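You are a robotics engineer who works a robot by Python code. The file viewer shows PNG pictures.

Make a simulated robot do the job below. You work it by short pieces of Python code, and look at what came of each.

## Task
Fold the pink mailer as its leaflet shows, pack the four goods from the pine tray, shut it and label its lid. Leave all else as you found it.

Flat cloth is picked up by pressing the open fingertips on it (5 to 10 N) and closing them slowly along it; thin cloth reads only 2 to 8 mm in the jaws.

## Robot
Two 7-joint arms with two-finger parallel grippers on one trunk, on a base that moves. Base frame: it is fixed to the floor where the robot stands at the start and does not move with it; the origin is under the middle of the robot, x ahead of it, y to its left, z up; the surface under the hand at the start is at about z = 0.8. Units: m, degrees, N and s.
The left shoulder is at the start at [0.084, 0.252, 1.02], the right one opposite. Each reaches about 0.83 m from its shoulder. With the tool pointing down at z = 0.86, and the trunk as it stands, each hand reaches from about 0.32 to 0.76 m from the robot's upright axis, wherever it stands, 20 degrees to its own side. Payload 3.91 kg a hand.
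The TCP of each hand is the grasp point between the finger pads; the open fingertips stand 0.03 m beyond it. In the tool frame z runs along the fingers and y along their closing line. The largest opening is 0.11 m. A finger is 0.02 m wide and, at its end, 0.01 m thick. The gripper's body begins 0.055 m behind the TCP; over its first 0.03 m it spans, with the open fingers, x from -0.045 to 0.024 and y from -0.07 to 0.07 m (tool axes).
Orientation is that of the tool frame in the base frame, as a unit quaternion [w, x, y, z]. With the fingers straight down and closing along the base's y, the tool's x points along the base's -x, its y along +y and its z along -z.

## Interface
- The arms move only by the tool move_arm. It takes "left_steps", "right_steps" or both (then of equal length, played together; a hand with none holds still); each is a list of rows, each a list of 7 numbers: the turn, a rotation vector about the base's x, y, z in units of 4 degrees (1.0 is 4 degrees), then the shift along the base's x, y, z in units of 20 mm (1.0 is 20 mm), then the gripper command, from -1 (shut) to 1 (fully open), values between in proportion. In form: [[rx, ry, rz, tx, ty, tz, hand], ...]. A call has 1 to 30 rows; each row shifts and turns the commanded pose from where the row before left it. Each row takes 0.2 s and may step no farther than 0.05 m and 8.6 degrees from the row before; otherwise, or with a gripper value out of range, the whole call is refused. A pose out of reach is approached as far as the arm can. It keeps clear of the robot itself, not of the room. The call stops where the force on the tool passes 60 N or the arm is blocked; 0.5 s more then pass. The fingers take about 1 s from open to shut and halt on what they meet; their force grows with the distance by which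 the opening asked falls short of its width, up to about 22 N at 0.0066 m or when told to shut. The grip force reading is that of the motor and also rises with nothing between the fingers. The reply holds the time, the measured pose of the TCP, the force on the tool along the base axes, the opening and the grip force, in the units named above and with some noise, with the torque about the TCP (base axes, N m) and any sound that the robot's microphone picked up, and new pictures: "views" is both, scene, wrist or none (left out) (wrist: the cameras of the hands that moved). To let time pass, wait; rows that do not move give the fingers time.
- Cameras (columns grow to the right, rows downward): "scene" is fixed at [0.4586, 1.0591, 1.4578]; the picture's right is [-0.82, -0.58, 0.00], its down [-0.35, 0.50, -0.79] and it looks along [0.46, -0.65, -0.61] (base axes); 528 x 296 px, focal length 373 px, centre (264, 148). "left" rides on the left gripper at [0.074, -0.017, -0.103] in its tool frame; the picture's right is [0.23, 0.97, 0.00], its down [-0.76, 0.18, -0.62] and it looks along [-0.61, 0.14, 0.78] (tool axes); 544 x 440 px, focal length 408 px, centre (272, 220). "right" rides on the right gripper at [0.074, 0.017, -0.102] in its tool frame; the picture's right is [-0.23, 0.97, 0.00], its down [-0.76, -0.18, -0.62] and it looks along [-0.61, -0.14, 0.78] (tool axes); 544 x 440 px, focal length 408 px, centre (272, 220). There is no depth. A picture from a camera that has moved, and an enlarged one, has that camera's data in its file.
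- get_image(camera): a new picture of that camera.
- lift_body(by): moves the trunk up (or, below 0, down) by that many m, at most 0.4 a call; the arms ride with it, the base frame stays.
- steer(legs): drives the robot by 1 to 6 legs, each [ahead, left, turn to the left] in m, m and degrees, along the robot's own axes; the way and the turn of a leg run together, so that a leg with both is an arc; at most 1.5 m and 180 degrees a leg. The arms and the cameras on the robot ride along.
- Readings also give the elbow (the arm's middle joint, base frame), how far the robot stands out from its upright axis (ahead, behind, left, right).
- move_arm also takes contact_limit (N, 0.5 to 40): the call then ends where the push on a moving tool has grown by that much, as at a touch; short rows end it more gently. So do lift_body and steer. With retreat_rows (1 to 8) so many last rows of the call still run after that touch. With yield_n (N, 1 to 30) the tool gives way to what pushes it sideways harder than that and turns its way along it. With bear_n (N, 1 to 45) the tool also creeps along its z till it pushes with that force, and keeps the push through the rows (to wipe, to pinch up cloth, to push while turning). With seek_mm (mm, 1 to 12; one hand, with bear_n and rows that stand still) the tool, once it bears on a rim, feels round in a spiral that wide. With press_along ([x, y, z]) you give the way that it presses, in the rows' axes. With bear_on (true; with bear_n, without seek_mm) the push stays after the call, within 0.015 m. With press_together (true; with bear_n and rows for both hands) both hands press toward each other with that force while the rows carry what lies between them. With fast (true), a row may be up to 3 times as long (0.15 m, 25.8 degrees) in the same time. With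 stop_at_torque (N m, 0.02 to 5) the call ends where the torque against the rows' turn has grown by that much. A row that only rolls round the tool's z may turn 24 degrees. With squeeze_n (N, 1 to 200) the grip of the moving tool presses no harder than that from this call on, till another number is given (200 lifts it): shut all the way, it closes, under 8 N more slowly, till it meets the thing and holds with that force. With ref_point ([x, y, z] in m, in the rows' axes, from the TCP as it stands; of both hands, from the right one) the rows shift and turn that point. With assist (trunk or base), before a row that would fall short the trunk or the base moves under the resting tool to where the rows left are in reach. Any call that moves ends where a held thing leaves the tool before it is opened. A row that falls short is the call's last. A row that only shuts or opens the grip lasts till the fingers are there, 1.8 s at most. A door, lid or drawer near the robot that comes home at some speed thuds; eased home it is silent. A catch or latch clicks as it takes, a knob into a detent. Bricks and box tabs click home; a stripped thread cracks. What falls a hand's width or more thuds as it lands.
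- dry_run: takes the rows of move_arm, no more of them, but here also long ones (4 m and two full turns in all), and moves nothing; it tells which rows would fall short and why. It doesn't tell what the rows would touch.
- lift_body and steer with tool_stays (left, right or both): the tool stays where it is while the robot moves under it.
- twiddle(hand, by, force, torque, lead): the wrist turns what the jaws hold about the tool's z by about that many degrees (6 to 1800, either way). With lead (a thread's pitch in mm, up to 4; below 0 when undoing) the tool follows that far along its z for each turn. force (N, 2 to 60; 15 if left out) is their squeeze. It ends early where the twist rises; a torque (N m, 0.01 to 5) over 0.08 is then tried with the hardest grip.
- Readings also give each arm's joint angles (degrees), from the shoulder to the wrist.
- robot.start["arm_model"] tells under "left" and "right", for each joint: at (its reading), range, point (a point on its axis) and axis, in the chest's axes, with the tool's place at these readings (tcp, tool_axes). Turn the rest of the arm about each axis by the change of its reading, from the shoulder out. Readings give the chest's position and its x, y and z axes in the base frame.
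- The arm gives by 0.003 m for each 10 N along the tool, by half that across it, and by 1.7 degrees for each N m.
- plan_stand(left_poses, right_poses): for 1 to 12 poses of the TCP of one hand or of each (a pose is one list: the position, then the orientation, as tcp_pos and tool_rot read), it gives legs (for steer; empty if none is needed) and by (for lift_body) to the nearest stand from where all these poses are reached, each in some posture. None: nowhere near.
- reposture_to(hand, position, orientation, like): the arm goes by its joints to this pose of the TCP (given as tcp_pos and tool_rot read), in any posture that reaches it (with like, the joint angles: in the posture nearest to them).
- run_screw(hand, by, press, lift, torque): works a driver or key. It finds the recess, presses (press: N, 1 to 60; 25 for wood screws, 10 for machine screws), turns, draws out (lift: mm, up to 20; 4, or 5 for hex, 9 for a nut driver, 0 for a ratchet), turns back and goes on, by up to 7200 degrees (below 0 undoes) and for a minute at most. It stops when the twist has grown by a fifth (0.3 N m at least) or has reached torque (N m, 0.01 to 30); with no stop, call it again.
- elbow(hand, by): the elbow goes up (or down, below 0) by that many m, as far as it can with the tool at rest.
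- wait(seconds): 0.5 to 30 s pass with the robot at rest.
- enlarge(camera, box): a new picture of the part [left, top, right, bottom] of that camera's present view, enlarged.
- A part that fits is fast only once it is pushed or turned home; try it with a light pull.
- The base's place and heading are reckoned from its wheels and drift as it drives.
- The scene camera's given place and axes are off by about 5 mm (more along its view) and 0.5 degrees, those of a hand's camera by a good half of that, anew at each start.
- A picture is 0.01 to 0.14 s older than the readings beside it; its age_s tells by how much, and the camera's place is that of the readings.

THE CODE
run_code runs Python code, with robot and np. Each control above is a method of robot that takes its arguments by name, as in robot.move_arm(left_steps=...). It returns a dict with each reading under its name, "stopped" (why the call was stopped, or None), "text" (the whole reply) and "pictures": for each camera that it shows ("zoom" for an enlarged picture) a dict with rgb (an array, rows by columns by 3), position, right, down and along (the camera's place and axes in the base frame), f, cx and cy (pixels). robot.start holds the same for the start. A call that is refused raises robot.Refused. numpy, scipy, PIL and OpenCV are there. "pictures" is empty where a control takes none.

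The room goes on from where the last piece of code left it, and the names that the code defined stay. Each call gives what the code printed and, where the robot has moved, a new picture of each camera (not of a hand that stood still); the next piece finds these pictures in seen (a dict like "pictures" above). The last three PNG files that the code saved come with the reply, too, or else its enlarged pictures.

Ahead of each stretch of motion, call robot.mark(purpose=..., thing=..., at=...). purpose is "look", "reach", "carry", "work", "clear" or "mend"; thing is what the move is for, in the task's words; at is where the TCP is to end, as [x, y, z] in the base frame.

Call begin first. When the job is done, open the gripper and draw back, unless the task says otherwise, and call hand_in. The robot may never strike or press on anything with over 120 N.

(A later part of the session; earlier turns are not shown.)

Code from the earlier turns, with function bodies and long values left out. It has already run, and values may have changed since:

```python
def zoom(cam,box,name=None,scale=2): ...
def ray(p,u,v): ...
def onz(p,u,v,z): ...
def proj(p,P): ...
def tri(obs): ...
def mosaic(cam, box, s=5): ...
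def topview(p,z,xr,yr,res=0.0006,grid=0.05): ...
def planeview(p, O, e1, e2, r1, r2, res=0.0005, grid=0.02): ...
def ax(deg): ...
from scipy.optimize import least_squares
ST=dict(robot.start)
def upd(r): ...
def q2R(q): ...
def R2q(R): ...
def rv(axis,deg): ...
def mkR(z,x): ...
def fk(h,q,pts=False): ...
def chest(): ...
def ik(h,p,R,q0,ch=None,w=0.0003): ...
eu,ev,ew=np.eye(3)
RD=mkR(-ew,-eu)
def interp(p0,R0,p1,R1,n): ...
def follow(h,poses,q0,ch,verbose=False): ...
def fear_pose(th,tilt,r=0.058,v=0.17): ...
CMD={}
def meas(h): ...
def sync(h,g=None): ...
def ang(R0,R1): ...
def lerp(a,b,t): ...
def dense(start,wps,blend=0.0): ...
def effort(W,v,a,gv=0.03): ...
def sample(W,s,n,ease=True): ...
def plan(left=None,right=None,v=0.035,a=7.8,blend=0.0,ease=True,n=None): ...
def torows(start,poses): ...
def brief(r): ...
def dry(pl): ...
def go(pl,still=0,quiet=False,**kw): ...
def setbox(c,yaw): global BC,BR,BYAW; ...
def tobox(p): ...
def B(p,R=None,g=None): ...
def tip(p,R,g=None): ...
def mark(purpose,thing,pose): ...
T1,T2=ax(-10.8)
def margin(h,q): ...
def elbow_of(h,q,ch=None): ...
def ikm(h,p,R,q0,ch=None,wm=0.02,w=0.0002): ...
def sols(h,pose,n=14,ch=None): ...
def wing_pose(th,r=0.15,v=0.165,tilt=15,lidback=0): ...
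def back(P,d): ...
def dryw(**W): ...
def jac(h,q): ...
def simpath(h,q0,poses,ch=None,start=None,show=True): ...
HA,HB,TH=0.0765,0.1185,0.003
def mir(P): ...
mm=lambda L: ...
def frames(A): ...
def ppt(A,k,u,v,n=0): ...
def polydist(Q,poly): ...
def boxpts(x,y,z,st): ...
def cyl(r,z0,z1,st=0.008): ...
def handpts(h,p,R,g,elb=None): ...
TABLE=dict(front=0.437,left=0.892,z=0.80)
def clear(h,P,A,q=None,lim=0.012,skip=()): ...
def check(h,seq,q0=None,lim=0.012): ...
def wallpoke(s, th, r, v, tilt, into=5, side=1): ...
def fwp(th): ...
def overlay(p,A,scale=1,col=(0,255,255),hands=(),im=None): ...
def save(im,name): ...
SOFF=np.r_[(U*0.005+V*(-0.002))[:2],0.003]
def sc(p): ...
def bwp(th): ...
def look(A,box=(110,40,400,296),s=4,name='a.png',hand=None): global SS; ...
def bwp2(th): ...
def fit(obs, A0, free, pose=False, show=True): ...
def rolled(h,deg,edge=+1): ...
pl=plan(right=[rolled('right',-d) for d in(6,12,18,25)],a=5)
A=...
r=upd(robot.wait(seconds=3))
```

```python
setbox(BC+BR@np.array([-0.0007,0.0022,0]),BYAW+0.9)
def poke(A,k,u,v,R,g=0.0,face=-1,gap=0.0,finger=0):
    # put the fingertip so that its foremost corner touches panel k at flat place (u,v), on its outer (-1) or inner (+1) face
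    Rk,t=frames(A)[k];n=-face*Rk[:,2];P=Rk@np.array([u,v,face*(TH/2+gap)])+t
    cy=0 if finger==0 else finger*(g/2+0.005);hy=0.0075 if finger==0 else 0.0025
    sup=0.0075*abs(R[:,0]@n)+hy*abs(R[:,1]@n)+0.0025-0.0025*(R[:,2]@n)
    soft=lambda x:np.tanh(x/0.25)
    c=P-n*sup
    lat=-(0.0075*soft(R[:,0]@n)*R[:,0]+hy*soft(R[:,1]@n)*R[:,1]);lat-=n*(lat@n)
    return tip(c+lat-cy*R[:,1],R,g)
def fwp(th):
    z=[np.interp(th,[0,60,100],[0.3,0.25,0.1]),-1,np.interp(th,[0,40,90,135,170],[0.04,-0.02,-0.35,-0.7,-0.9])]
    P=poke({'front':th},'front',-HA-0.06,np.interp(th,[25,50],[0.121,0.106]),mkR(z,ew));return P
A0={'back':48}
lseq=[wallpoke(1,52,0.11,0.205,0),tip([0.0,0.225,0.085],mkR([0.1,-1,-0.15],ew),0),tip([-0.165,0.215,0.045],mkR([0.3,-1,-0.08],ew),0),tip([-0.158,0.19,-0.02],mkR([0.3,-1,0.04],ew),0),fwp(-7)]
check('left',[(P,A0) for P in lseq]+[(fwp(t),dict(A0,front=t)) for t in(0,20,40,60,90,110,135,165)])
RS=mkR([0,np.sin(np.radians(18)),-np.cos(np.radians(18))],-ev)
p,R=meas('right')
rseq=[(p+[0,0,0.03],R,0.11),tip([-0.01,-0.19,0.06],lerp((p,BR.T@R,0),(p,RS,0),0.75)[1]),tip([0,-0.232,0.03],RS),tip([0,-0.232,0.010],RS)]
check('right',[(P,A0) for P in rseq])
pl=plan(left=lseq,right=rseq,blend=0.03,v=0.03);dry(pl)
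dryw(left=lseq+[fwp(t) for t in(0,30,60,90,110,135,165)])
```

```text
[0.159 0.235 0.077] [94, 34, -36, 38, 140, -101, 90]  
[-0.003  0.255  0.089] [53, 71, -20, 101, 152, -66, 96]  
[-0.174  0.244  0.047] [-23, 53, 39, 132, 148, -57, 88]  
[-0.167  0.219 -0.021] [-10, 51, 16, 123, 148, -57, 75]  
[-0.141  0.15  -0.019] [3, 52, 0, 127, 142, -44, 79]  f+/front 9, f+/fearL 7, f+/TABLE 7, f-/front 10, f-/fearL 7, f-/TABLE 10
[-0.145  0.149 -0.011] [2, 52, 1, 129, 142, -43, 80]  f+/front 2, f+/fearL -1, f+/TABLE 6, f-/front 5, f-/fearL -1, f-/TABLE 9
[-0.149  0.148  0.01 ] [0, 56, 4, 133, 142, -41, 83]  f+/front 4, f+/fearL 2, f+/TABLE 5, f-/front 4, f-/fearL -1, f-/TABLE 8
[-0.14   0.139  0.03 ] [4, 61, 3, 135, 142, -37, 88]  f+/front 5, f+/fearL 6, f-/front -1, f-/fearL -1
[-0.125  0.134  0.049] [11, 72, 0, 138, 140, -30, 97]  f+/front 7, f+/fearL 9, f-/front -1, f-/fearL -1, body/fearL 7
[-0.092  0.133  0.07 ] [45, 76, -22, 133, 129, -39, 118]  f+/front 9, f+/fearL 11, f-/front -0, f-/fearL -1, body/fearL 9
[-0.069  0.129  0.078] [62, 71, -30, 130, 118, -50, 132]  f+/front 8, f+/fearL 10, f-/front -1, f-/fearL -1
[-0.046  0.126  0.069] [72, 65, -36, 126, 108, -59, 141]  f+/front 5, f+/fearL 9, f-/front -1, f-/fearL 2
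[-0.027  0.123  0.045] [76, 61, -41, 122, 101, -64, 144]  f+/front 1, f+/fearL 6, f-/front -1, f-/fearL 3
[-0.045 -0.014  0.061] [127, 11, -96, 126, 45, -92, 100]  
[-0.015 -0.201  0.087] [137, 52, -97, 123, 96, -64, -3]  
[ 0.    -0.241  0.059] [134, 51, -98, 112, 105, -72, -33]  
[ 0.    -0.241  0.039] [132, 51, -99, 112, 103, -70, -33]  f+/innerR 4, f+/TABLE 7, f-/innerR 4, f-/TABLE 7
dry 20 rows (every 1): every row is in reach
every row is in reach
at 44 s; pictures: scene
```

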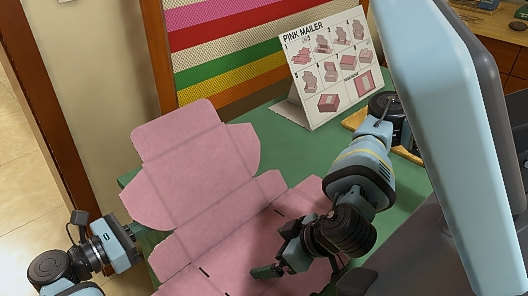

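```python
mark('reach','front wall of the pink mailer',lseq[-1])
r=go(pl)
r=go({'right':[CMD['right']]*4},bear_n=16,press_along=[0,0,-1],bear_on=True)
look({'back':48},box=(110,40,400,296),s=3,hand=['left','right'])
```

```text
t=47.9 stopped=None
 l p=[-0.1374  0.1569 -0.0189] F=[ 1.1 -0.   0. ] T=[0.01 0.01 0.01] open=0.0003 grip=17.3 q=[5, 38, 8, 126, 126, -56, 93]
 r p=[-0.0016 -0.24    0.0352] F=[ 0.3 -0.9  6.7] T=[ 0.02  0.21 -0.02] open=0.1100 grip=0.0 q=[132, 51, -99, 113, 102, -70, -33]
 left joints allow a turn about the tool's z of: [280.0, -110.0] | right joints allow a turn about the tool's z of: [220.0, -140.0]
  err left [4.6 5.8 0. ] 0.3
  err right [-1.4  1.5 -3.3] 0.7
t=48.9 stopped=None
 l p=[-0.1377  0.1549 -0.0204] F=[ 0.2  0.6 -0.8] T=[ 0.01 -0.03 -0.05] open=0.0003 grip=16.9 q=[5, 38, 8, 126, 126, -56, 93]
 r p=[-0.0016 -0.24    0.035 ] F=[-1.1 -1.  14.7] T=[-0.04  0.25  0.  ] open=0.1100 grip=0.1 q=[132, 51, -99, 113, 102, -70, -33]
 right joints allow a turn about the tool's z of: [220.0, -140.0]
  err right [-1.4  1.5 -3.5] 0.6
at 49 s; pictures: scene, right, left, a.png, b.png, c.png
```

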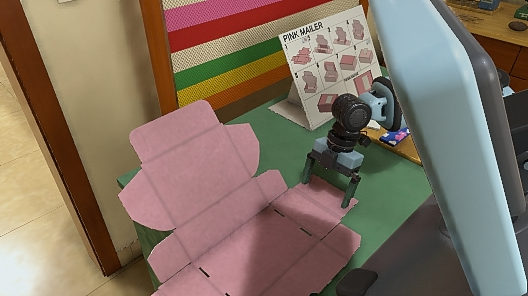

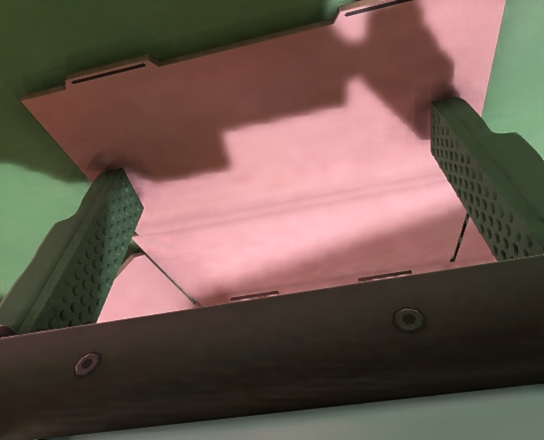

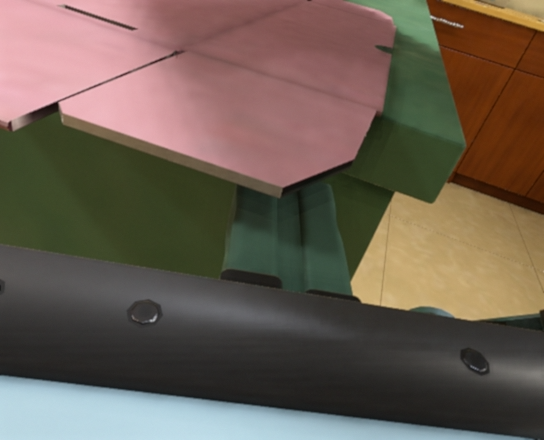

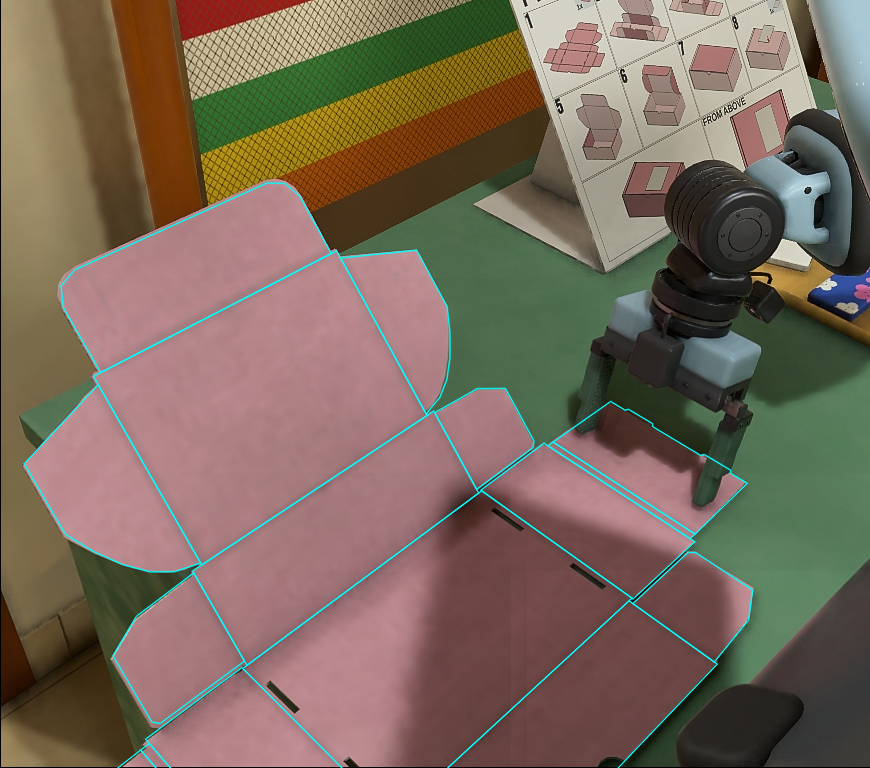

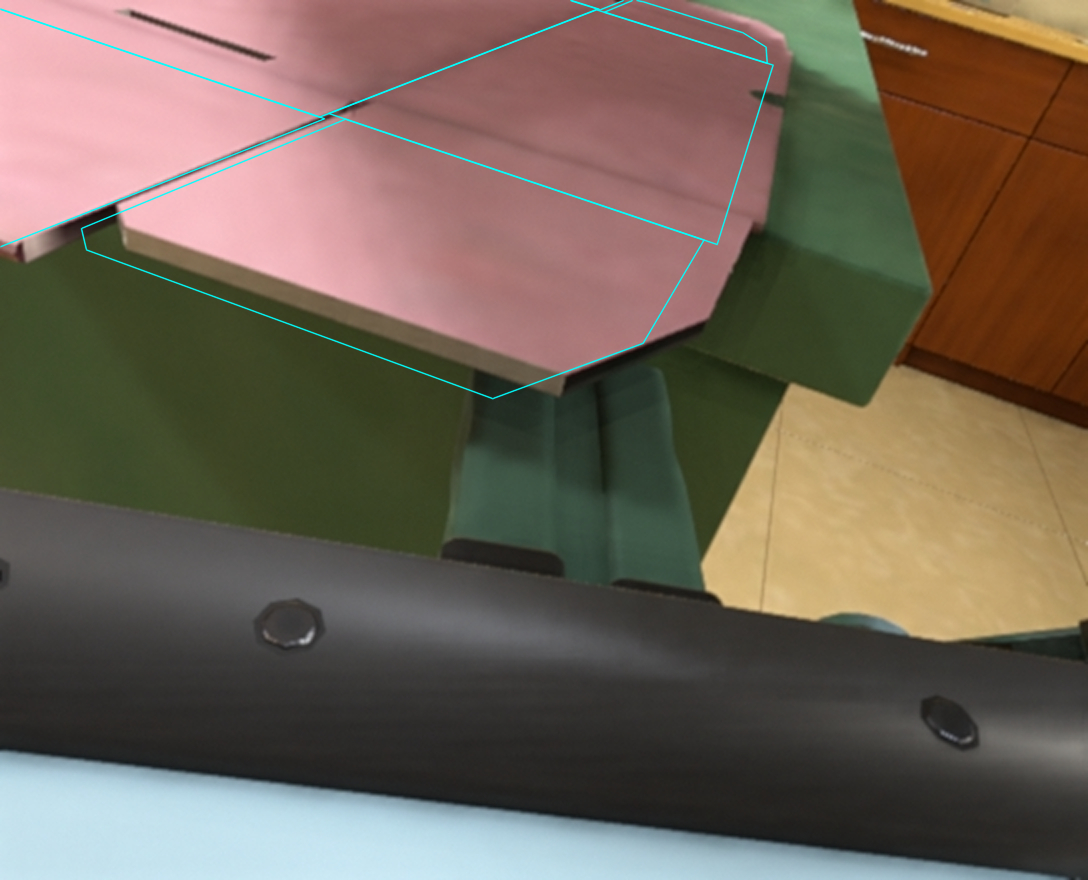

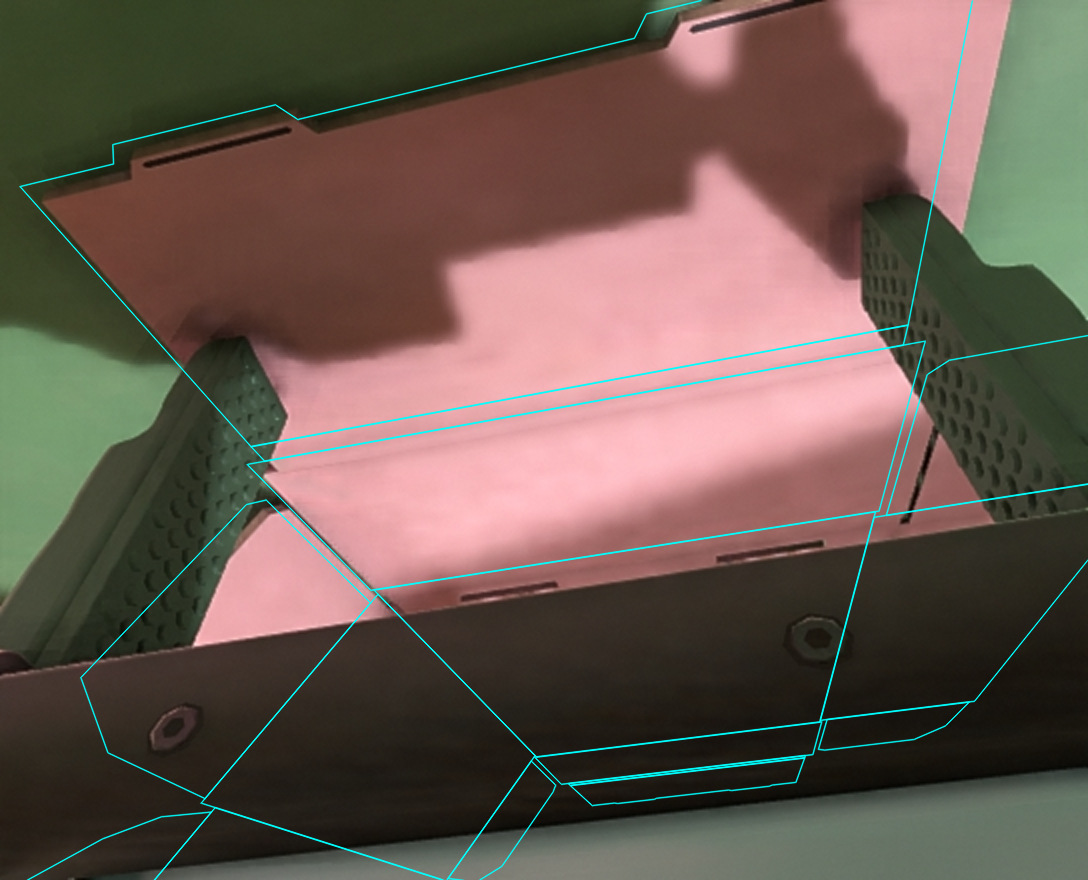

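```python
def sp(p,s):
    p=dict(p);p['f']*=s;p['cx']*=s;p['cy']*=s;return p
def fit(obs,A0,free,pose=0,show=True,apply=False):
    # obs: (pic, panel, u, v, px, py[, n]); pose: 0 none, 3 uv+yaw, 4 also height
    c0,y0=BC.copy(),BYAW;nf=len(free)
    def un(x):
        A=dict(A0);A.update({k:x[i] for i,k in enumerate(free)})
        d=np.zeros(4);d[:pose]=x[nf:]
        return A,c0+rv(ew,y0)@np.r_[d[0],d[1],d[3]]/1000,y0+d[2]
    def f(x):
        A,c,y=un(x);R=rv(ew,y);F=frames(A)
        return np.concatenate([(proj(o[0],c+R@(F[o[1]][0]@np.array([o[2],o[3],o[6] if len(o)>6 else 1.5])/1000+F[o[1]][1]))-o[4:6]) for o in obs])
    s=least_squares(f,np.r_[[A0.get(k,0) for k in free],np.zeros(pose)]);A,c,y=un(s.x)
    A={k:round(float(a),1) for k,a in A.items()}
    if show: print(A,'pose(u,v,yaw,w)',s.x[nf:].round(1),'res',s.fun.round(0))
    if apply: setbox(c,y)
    return A
l2,r2=sp(WL,2),sp(WR,2)
oL=[(l2,'fearL',-135,187,562,378),(l2,'fearL',-84,187,123,228),(l2,'front',-153.5,115,757,220),(l2,'base',-25,112,125,12),(l2,'base',-56,112,272,58),(l2,'fearL',-148,162,703,318)]
oR=[(r2,'innerR',-71,-277,43,200),(r2,'sideR',-77.5,-195.5,266,474),(r2,'base',-56,-112,461,599),(r2,'base',-25,-112,557,584),(r2,'base',25,-112,717,559),(r2,'base',56,-112,823,544),(r2,'innerR',-25,-277,317,132),(r2,'innerR',25,-277,665,48)]
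fit(oL,{},[],4);fit(oR,{},[],4);fit(oL+oR,{},[],4)
```

```text
{} pose(u,v,yaw,w) [-5.3  1.   0.3  4.2] res [-3. -1.  6. -5.  4.  6. -3. -3. -5. -1. -1.  5.]
{} pose(u,v,yaw,w) [ -84.2  107.5   72.  -191.2] res [ 256.  134.  188. -145.  139. -242.   35. -193. -137. -121. -249.  -80.   -7.  256. -344.  389.]
{} pose(u,v,yaw,w) [20.5 24.1 11.7 -8.5] res [  51.   81.   68.  129.  -49.   41.  -78.   71.  -59.   69.   -3.   60.  403.  -50.  373.  -73.  195.  -43.   11.   -6. -278.   51. -458.   84.
  -93.  116. -641.  287.]
at 49 s; pictures: none, as the robot has not moved
```

```python
oR=[(o[0],o[1],-o[2])+o[3:] for o in oR]
fit(oL,{},[],3);fit(oR,{},[],4);fit(oR,{},[],3);fit(oL+oR,{},[],4)
for h in('left','right'):
    p,R=meas(h);P=WL if h=='left' else WR
    print(h,R.T@(np.array(P['position'])-p))
# fingertip corners as a check of each hand camera
pl_,Rl_=meas('right')
for s in(1,-1):
    for x in(0.01,-0.01): print('R tip inner corner',s,x,proj(r2,pl_+Rl_@[x,s*0.055,0.03]).round())
pl_,Rl_=meas('left')
for x in(0.01,-0.01): print('L tip mid',x,proj(l2,pl_+Rl_@[x,0,0.03]).round())
```

```text
{} pose(u,v,yaw,w) [-1.1 -2.9  1.2] res [-11.   1.  27.  11. -16.  12.   2.  14.  -4.  14. -19.   8.]
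{} pose(u,v,yaw,w) [-6.3  0.4  0.5  2.1] res [-3.  2. -1.  3. -1. -1. -1. -1.  1. -2.  0. -3.  4.  1.  0. -0.]
{} pose(u,v,yaw,w) [-6.   1.7  0.6] res [ 3.  1.  1. -2. -1. -6. -2. -6. -2. -6. -3. -8.  5.  0. -6.  1.]
{} pose(u,v,yaw,w) [-5.3 -0.2  0.2  3.5] res [-6. -1. 10. -3.  2.  8.  0.  0. -3.  2. -4.  5. -7.  2. -3.  5. -3.  2. -3.  2.  0.  2.  0.  1.  5.  1.  5.  1.]
left [ 0.0758 -0.0183 -0.1023]
right [ 0.0742  0.0172 -0.1027]
R tip inner corner 1 0.01 [846. 201.]
R tip inner corner 1 -0.01 [846. 303.]
R tip inner corner -1 0.01 [244. 330.]
R tip inner corner -1 -0.01 [289. 413.]
L tip mid 0.01 [560. 276.]
L tip mid -0.01 [535. 367.]
at 49 s; pictures: none, as the robot has not moved
```

```python
d=BR@np.array([-0.0055,0.0003,0.0028]);setbox(BC+d,BYAW+0.2);SOFF=SOFF+d;TABLE['z']=0.8025
sync('left',0.0);print(tobox(CMD['left'][0]),tobox(fwp(-5)[0]))
mark('work','front wall of the pink mailer',fwp(160))
r=go(plan(left=[fwp(t) for t in range(-4,137,5)],v=0.013),still=4)
look({'back':48,'front':135},box=(110,100,400,296),s=3,hand=['left'])
```

```text
[-0.1317  0.155  -0.0232] [-0.1421  0.1501 -0.0167]
t=53.0 stopped=None
 l p=[-0.0469  0.1317  0.0693] F=[-2.9 19.2  4.8] T=[-0.13  0.03 -0.32] open=0.0003 grip=17.7 q=[64, 61, -25, 128, 105, -65, 143]
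 r p=[ 0.0054 -0.2429  0.03  ] F=[ 3.8 -9.2 14.9] T=[-0.26  0.37  0.15] open=0.1096 grip=0.1 q=[132, 51, -99, 112, 102, -71, -33]
 left joints allow a turn about the tool's z of: [320.0, -30.0]
  err left [-1.   6.5  0.8] 0.6
at 53 s; pictures: scene, left, a.png, b.png
```

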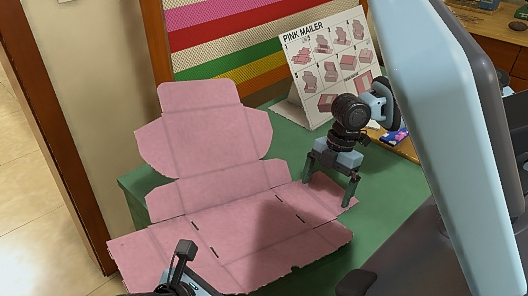

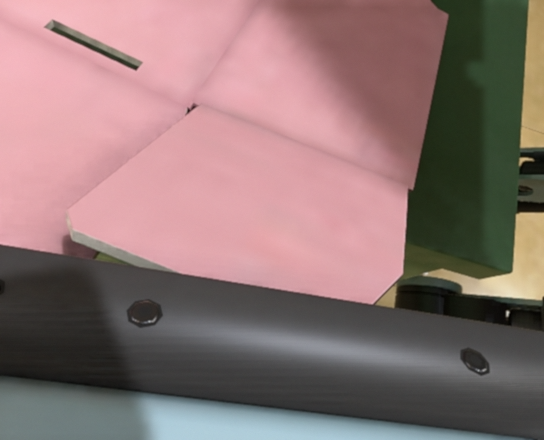

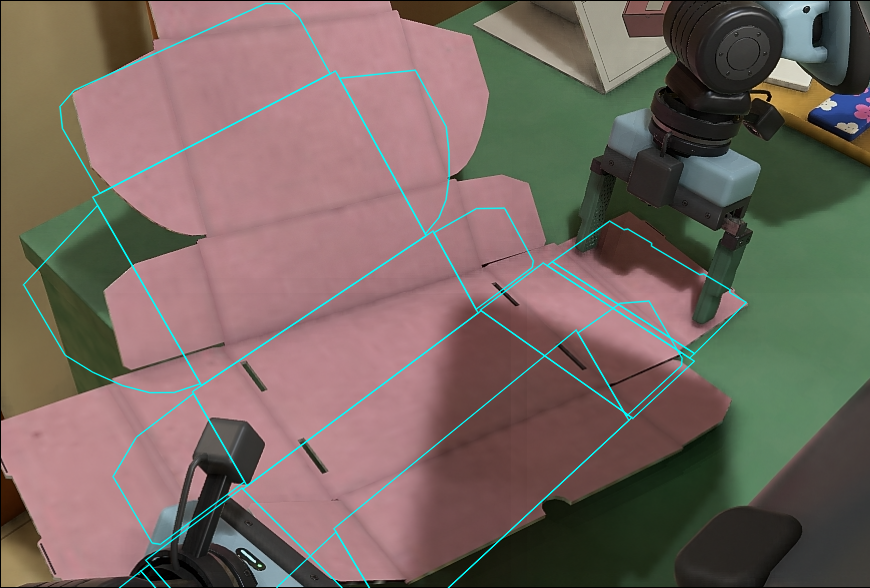

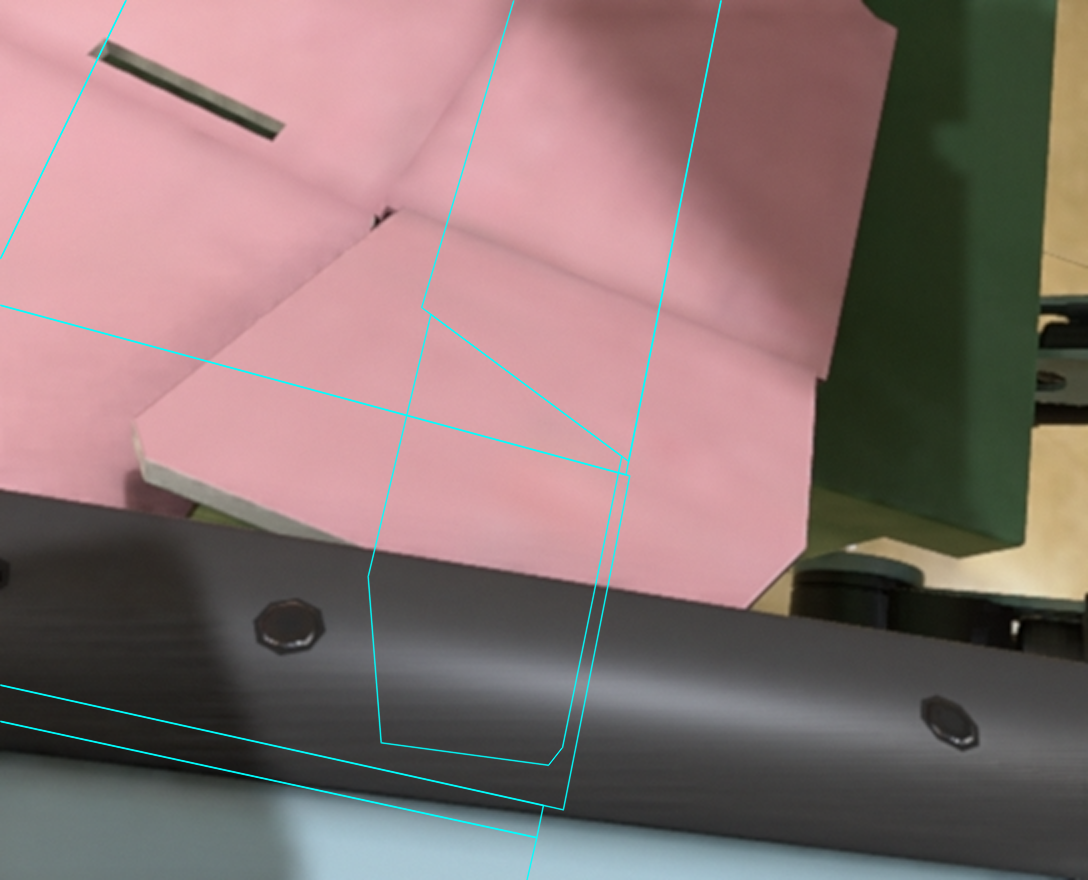

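```python
sync('left',0.0)
def sh(P,d): return (P[0]+BR@np.array(d,float),P[1],P[2])
wp=[sh(CMD['left'],[-0.003,0.008,0])]+[sh(fwp(t),[0,0.012,0]) for t in (120,105,90,75,60,45,30,15,0,-8)]
mark('mend','pink mailer',wp[-1])
r=go(plan(left=wp,v=0.018),still=2)
look({'back':48},box=(110,40,400,296),s=3,hand=['left','right'])
```

```text
t=55.9 stopped=None
 l p=[-0.1417  0.1547 -0.0213] F=[ 0.6 -0.4  0. ] T=[-0.02 -0.   -0.03] open=0.0003 grip=17.4 q=[2, 40, 8, 128, 129, -53, 91]
 r p=[ 0.0049 -0.2425  0.03  ] F=[ 0.9 -5.1 16.2] T=[-0.19  0.32  0.37] open=0.1097 grip=0.1 q=[132, 51, -99, 112, 102, -70, -34]
 left joints allow a turn about the tool's z of: [280.0, -110.0]
  err left [-2.6 -7.5 -1.3] 0.6
at 56 s; pictures: scene, left, a.png, b.png, c.png
```

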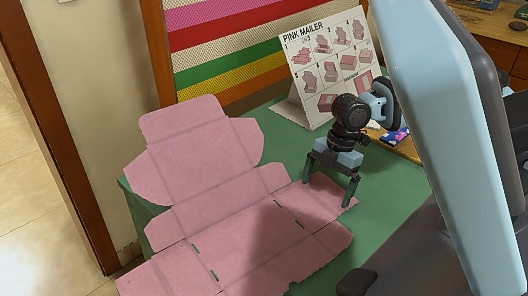

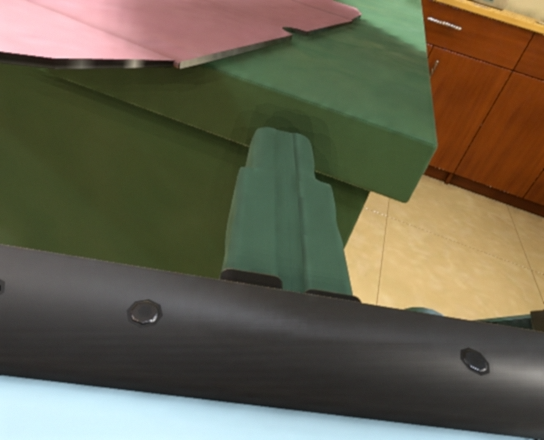

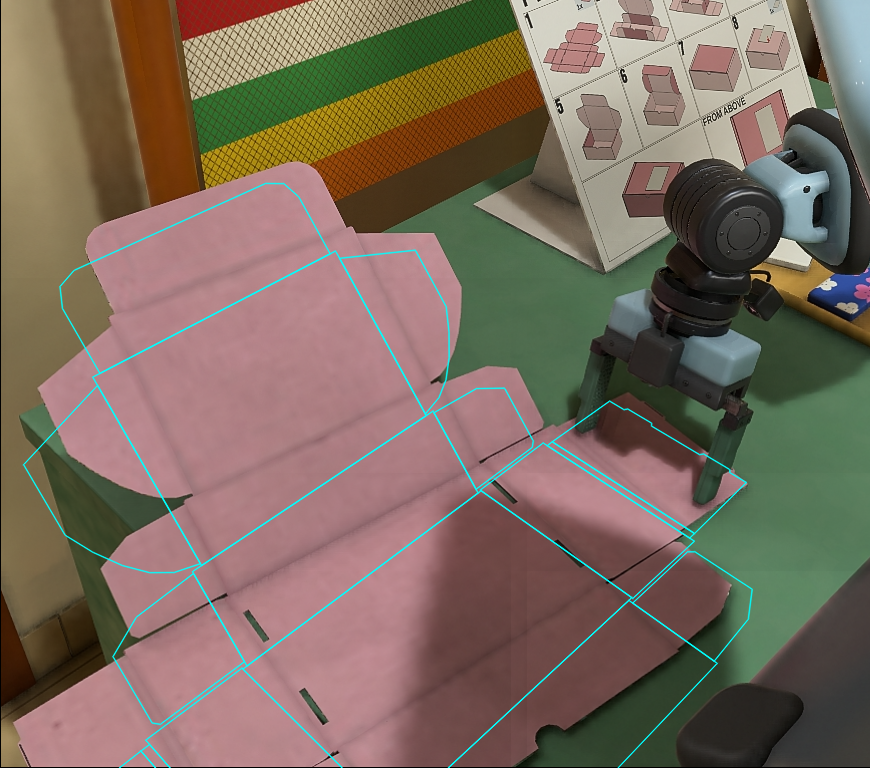

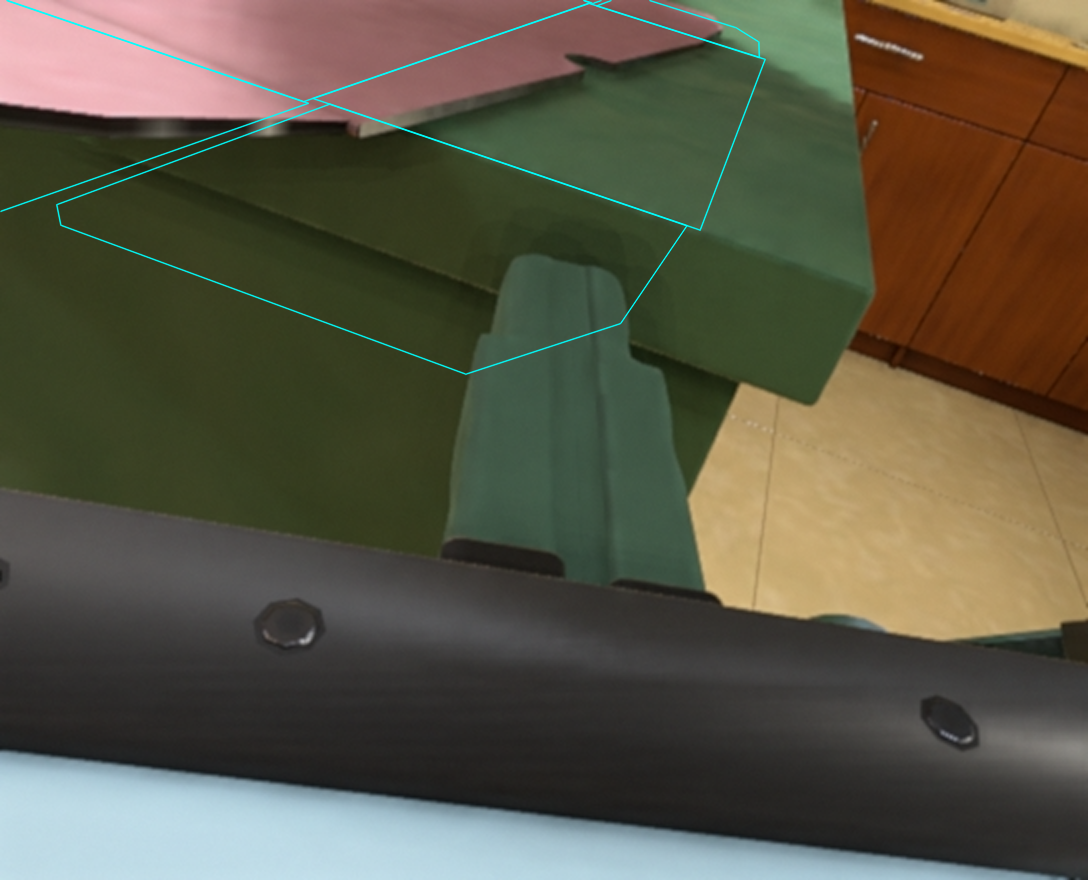

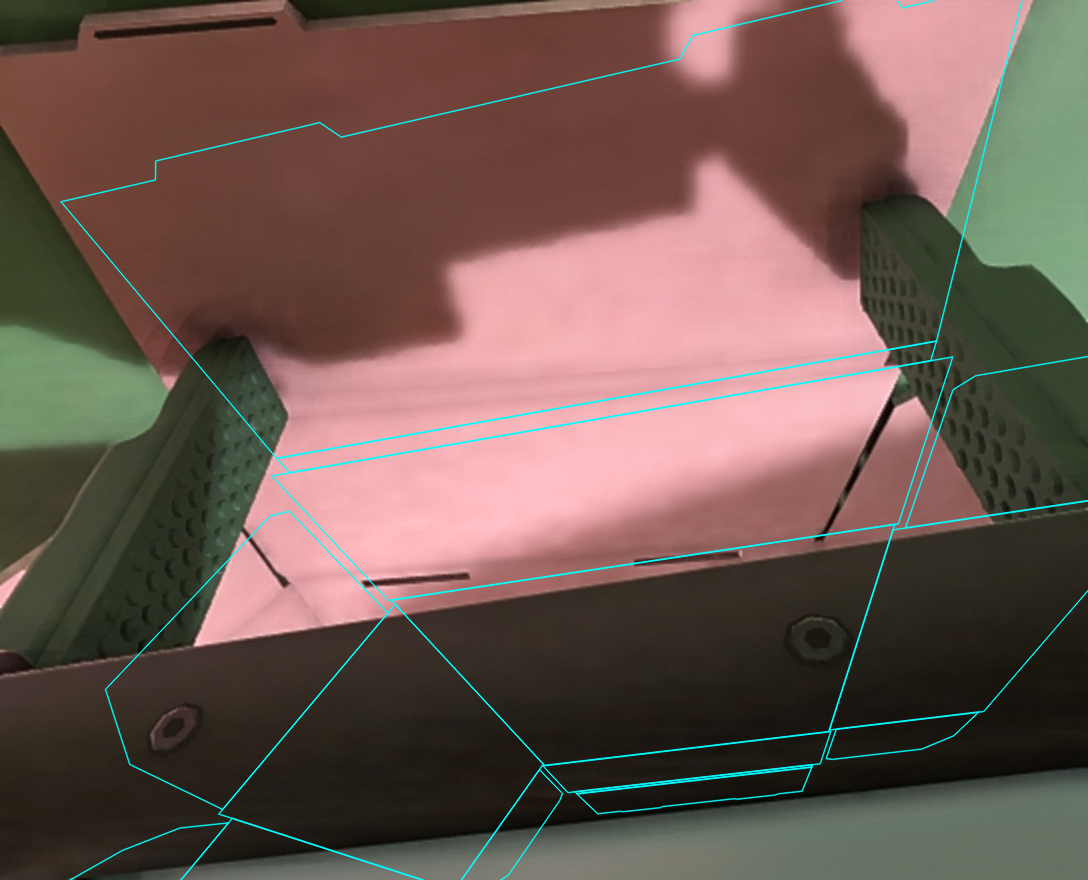

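```python
sync('left',0.0)
l2,r2=sp(WL,2),sp(WR,2)
oS=[(SS,'base',56,112,247,611),(SS,'base',25,112,266,641),(SS,'base',-25,112,303,690),(SS,'base',-56,112,325,723),(SS,'base',56,-112,494,482),(SS,'base',25,-112,515,502),(SS,'base',-25,-112,558,541),(SS,'base',-56,-112,580,566),(SS,'base',76.5,116,226,595)]
oS2=[(SS,'lid',301.5,107.5,111,316),(SS,'lid',301.5,-107.5,353,227),(SS,'wingL',272,174.5,38,388),(SS,'wingR',272,-174.5,434,234),(SS,'back',152.5,115,185,501),(SS,'bearL',135,187,102,570),(SS,'innerL',71,277,14,722)]
oR=[(r2,'base',56,-112,363,584),(r2,'base',25,-112,468,576),(r2,'base',-25,-112,635,563),(r2,'base',-56,-112,740,553)]
oL=[(l2,'front',-153.5,115,358,122),(l2,'front',-153.5,-115,720,30)]
fit(oS+oS2,{'back':48},['back'],4);fit(oS+oS2+oR+oL,{'back':48},['back'],4);fit(oS+oS2+oR+oL,{'back':48},['back'],3)
```

```text
{'back': 41.6} pose(u,v,yaw,w) [ 40.6 -13.6  -9.   -0.5] res [-1.  1.  1. -0. -1.  1.  1.  1. -2. -3.  0.  0. -2. -0.  3. -0.  2.  1. -1.  3.  1. -0.  1.  1.  1. -2.  1.  2.  0.  0. -2. -4.]
{'back': 40.3} pose(u,v,yaw,w) [ 41.5 -14.1  -9.3  -0. ] res [ -1.  -1.  -0.  -2.  -2.  -2.  -0.  -2.  -2.  -4.   1.  -1.  -2.  -1.   2.  -1.   2.  -1.  -0.   2.   1.   0.   1.  -1.   0.  -1.   0.  -0.   0.
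  -3.  -3.  -8.   3.   2.   2.   2.   2.   2.   0.   4.   5.   3. -15.  11.]
{'back': 40.3} pose(u,v,yaw,w) [ 41.5 -14.1  -9.3] res [ -1.  -1.  -0.  -2.  -2.  -2.  -0.  -2.  -2.  -4.   1.  -1.  -2.  -1.   2.  -1.   2.  -1.  -0.   2.   1.   0.   1.  -1.   0.  -1.   0.  -0.   0.
  -3.  -3.  -8.   3.   2.   2.   2.   2.   2.   0.   4.   5.   3. -15.  11.]
at 56 s; pictures: none, as the robot has not moved
```

```python
fit(oS+oS2+oR+oL,{'back':48},['back'],3,apply=True,show=False)
A0={'back':40}
print('edge v at front corner',[ (v,round((BC+BR@np.array([-0.137,v,0]))@T2-TABLE['left'],4)) for v in(0.10,0.11,0.12)])
p,R=meas('right');sync('right',0.11)
rseq=[(p+[0,0,0.03],R,0.11),tip([0.02,-0.06,0.05],lerp((p,BR.T@R,0),(p,RD,0),0.8)[1]),tip([0.028,-0.02,0.03],RD),tip([0.028,-0.02,0.007],RD)]
check('right',[(P,A0) for P in rseq])
def fwp(th):
    z=[np.interp(th,[0,60,100],[0.3,0.25,0.1]),-1,np.interp(th,[0,40,90,135,170],[0.06,-0.02,-0.35,-0.7,-0.9])]
    return poke({'front':th},'front',-HA-0.06,np.interp(th,[22,45],[0.117,0.108]),mkR(z,ew))
lseq=[fwp(-7)]
check('left',[(P,A0) for P in lseq]+[(fwp(t),dict(A0,front=t)) for t in(0,20,40,60,90,110,135,170)])
pl=plan(left=lseq,right=rseq,blend=0.03,v=0.03);dry(pl)
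mark('mend','pink mailer',rseq[-1])
r=go(pl,still=1)
r=go({'right':[CMD['right']]*4},bear_n=16,press_along=[0,0,-1],bear_on=True)
look(A0,box=(110,40,400,296),s=3,hand=['left','right'])
```

```text
edge v at front corner [(0.1, np.float64(-0.0031)), (0.11, np.float64(0.0068)), (0.12, np.float64(0.0167))]
[ 0.001 -0.231  0.06 ] [134, 51, -97, 112, 105, -73, -33]  
[ 0.019 -0.062  0.08 ] [142, 15, -103, 90, 106, -78, 60]  
[ 0.028 -0.02   0.06 ] [140, 5, -106, 77, 108, -80, 77]  
[ 0.028 -0.02   0.037] [138, 4, -107, 78, 107, -78, 77]  f+/base 4, f+/TABLE 7, f-/base 4, f-/TABLE 7
[-0.141  0.146 -0.019] [25, 42, -4, 113, 132, -63, 94]  f+/front 8, f+/fearL 7, f+/TABLE 12, f-/front 8, f-/fearL 7
[-0.145  0.145 -0.012] [24, 43, -3, 115, 132, -62, 95]  f+/front -0, f+/fearL -1, f+/TABLE 11, f-/front 1, f-/fearL -1
[-0.149  0.144  0.01 ] [24, 46, -2, 119, 132, -60, 99]  f+/front 2, f+/fearL 2, f+/TABLE 11, f-/front 1, f-/fearL -1
[-0.14   0.137  0.03 ] [29, 49, -4, 121, 130, -58, 104]  f+/front 5, f+/fearL 6, f-/front -1, f-/fearL -1, body/fearL 10
[-0.125  0.136  0.049] [37, 54, -8, 122, 126, -57, 113]  f+/front 7, f+/fearL 8, f-/front -1, f-/fearL -1, body/fearL 9
[-0.092  0.135  0.07 ] [58, 55, -20, 116, 121, -66, 123]  f+/front 9, f+/fearL 11, f-/front -0, f-/fearL -1, body/fearL 11
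[-0.069  0.131  0.078] [70, 52, -27, 112, 116, -73, 128]  f+/front 8, f+/fearL 9, f-/front -1, f-/fearL -1
[-0.046  0.128  0.069] [78, 49, -33, 109, 108, -77, 132]  f+/front 5, f+/fearL 7, f-/front -1, f-/fearL 1
[-0.024  0.125  0.04 ] [81, 46, -38, 104, 102, -80, 132]  f+/base 10, f+/front 0, f+/fearL 4, f-/base 10, f-/front -1, f-/fearL 2
dry 16 rows (every 1): every row is in reach
t=60.2 stopped=None
 l p=[-0.1387  0.1449 -0.0188] F=[-0.1 -0.4  0.6] T=[-0.01 -0.    0.  ] open=0.0003 grip=17.3 q=[25, 42, -4, 113, 131, -63, 94]
 r p=[ 0.0268 -0.019   0.0308] F=[-0.5  0.   0.2] T=[ 0.03 -0.02 -0.02] open=0.1102 grip=0.0 q=[137, 4, -106, 78, 105, -78, 79]
 left joints allow a turn about the tool's z of: [280.0, -100.0] | right joints allow a turn about the tool's z of: [110.0, -250.0]
  err left [ 1.6 -2.   0.6] 0.1
  err right [-0.8  1.4 -6.2] 0.5
t=61.2 stopped=None
 l p=[-0.1382  0.1437 -0.017 ] F=[-0.3  0.1 -0.1] T=[ 0.01 -0.01  0.01] open=0.0003 grip=17.8 q=[25, 42, -4, 113, 131, -63, 94]
 r p=[ 0.027  -0.0176  0.0304] F=[-0.8 -1.  16.8] T=[-0.    0.07  0.01] open=0.1097 grip=0.0 q=[136, 4, -106, 78, 104, -78, 78]
 right joints allow a turn about the tool's z of: [110.0, -250.0]
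  err right [-0.2  2.6 -6.6] 0.7
at 61 s; pictures: scene, right, left, a.png, b.png, c.png
```

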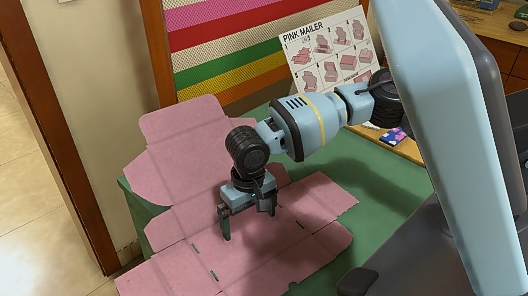

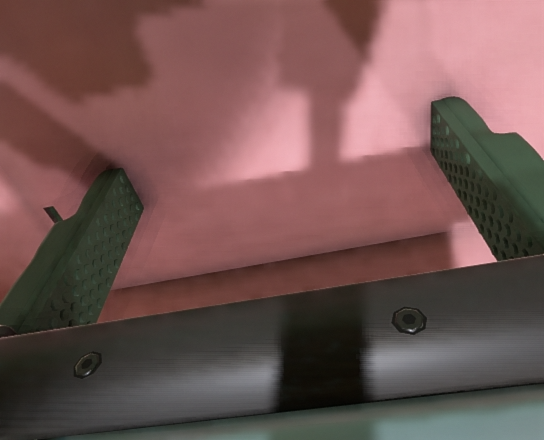

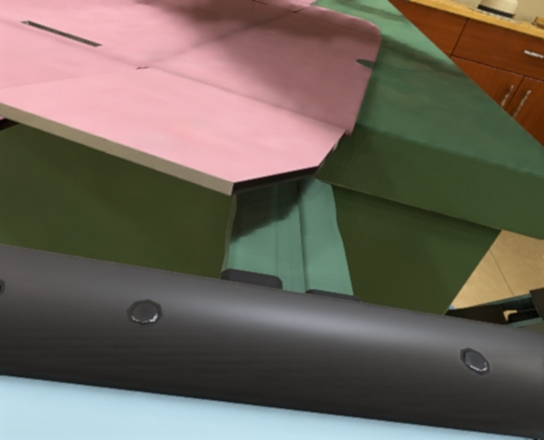

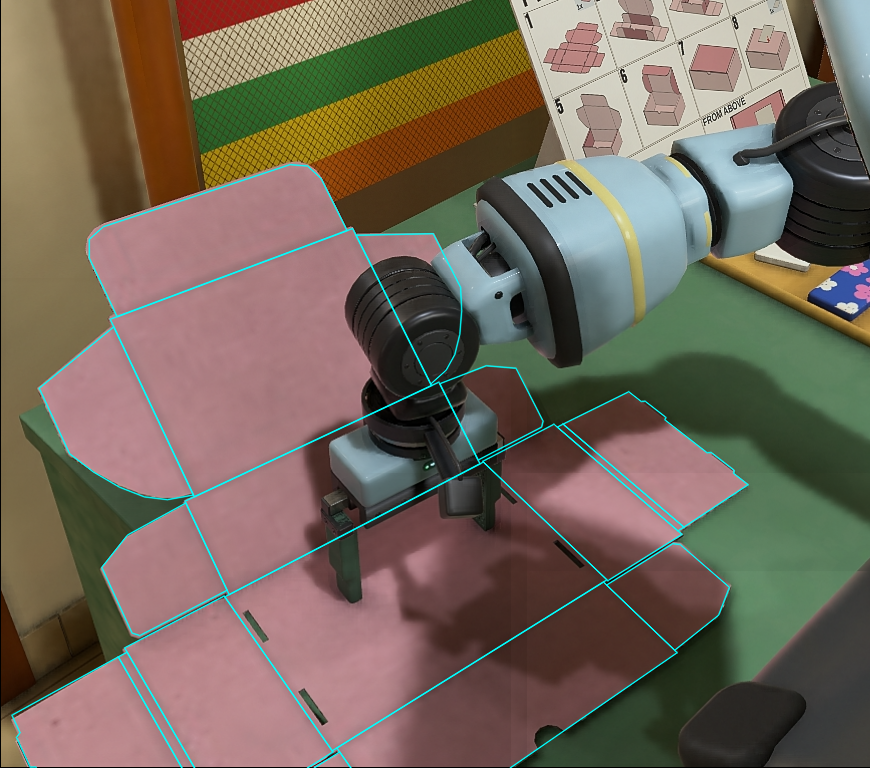

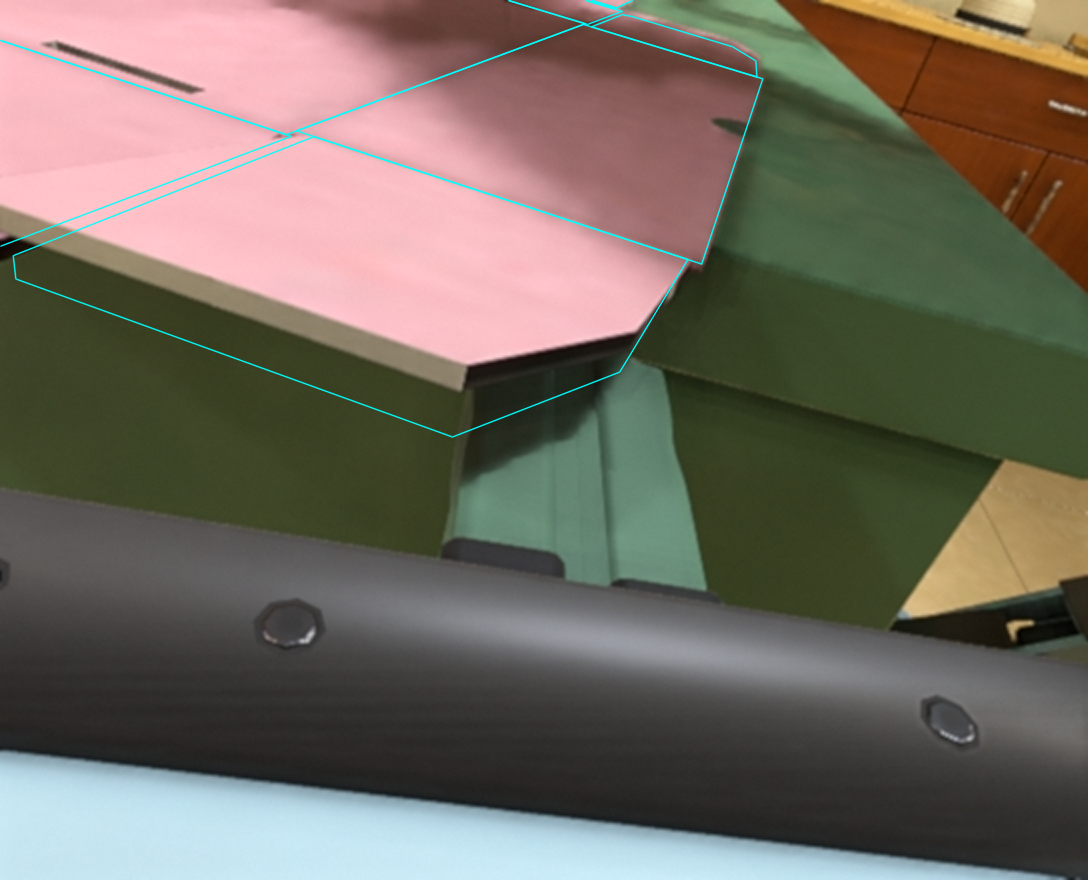

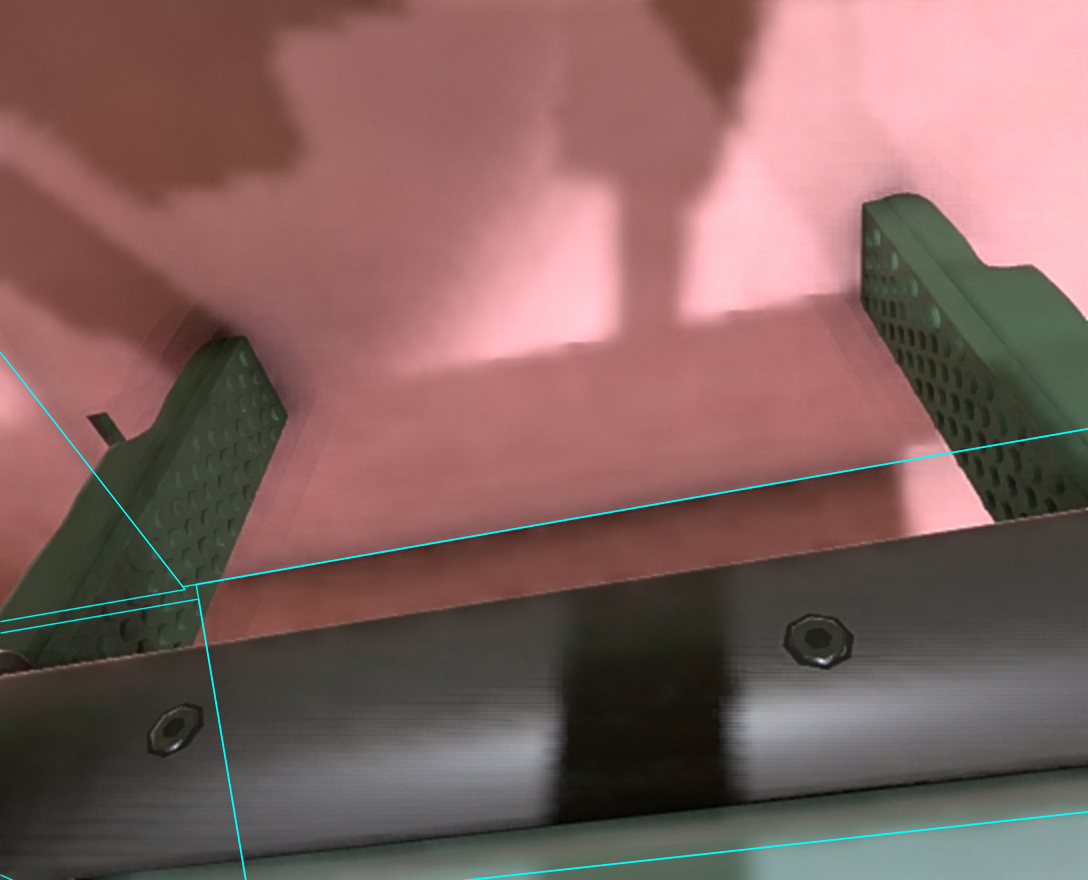

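```python
def sync(h,g=None,load=True):
    p,R=meas(h);F=np.array(ST[h+'_force']);F=F if np.linalg.norm(F)>2.5 and load else 0*F
    fz=F@R[:,2];d=0.0003*fz*R[:,2]+0.00015*(F-fz*R[:,2])
    CMD[h]=(p-d,R,CMD[h][2] if g is None else g)
sync('right')
setbox(BC-[0,0,0.0015],BYAW);SOFF=SOFF-[0,0,0.0015];TABLE['z']=0.801
mark('work','front wall of the pink mailer',fwp(168))
r=go(plan(left=[fwp(t) for t in range(-4,57,5)],v=0.013),still=3)
if np.linalg.norm(r['left_force'])<9:
    r=go(plan(left=[fwp(t) for t in range(60,136,5)],v=0.013),still=4)
look({'back':40,'front':135},box=(110,100,400,296),s=3,hand=['left'])
```

```text
t=63.5 stopped=None
 l p=[-0.127   0.1387  0.0458] F=[-3.1  7.5 -5. ] T=[0.07 0.07 0.03] open=0.0003 grip=17.7 q=[35, 53, -7, 122, 126, -57, 111]
 r p=[ 0.0272 -0.0189  0.0346] F=[ 1.6 -6.4 14.7] T=[0.03 0.06 0.39] open=0.1093 grip=0.0 q=[136, 5, -106, 78, 104, -78, 78]
 left joints allow a turn about the tool's z of: [300.0, -90.0]
  err left [1.8 2.4 0.3] 0.4
at 64 s; pictures: scene, left, a.png, b.png
```

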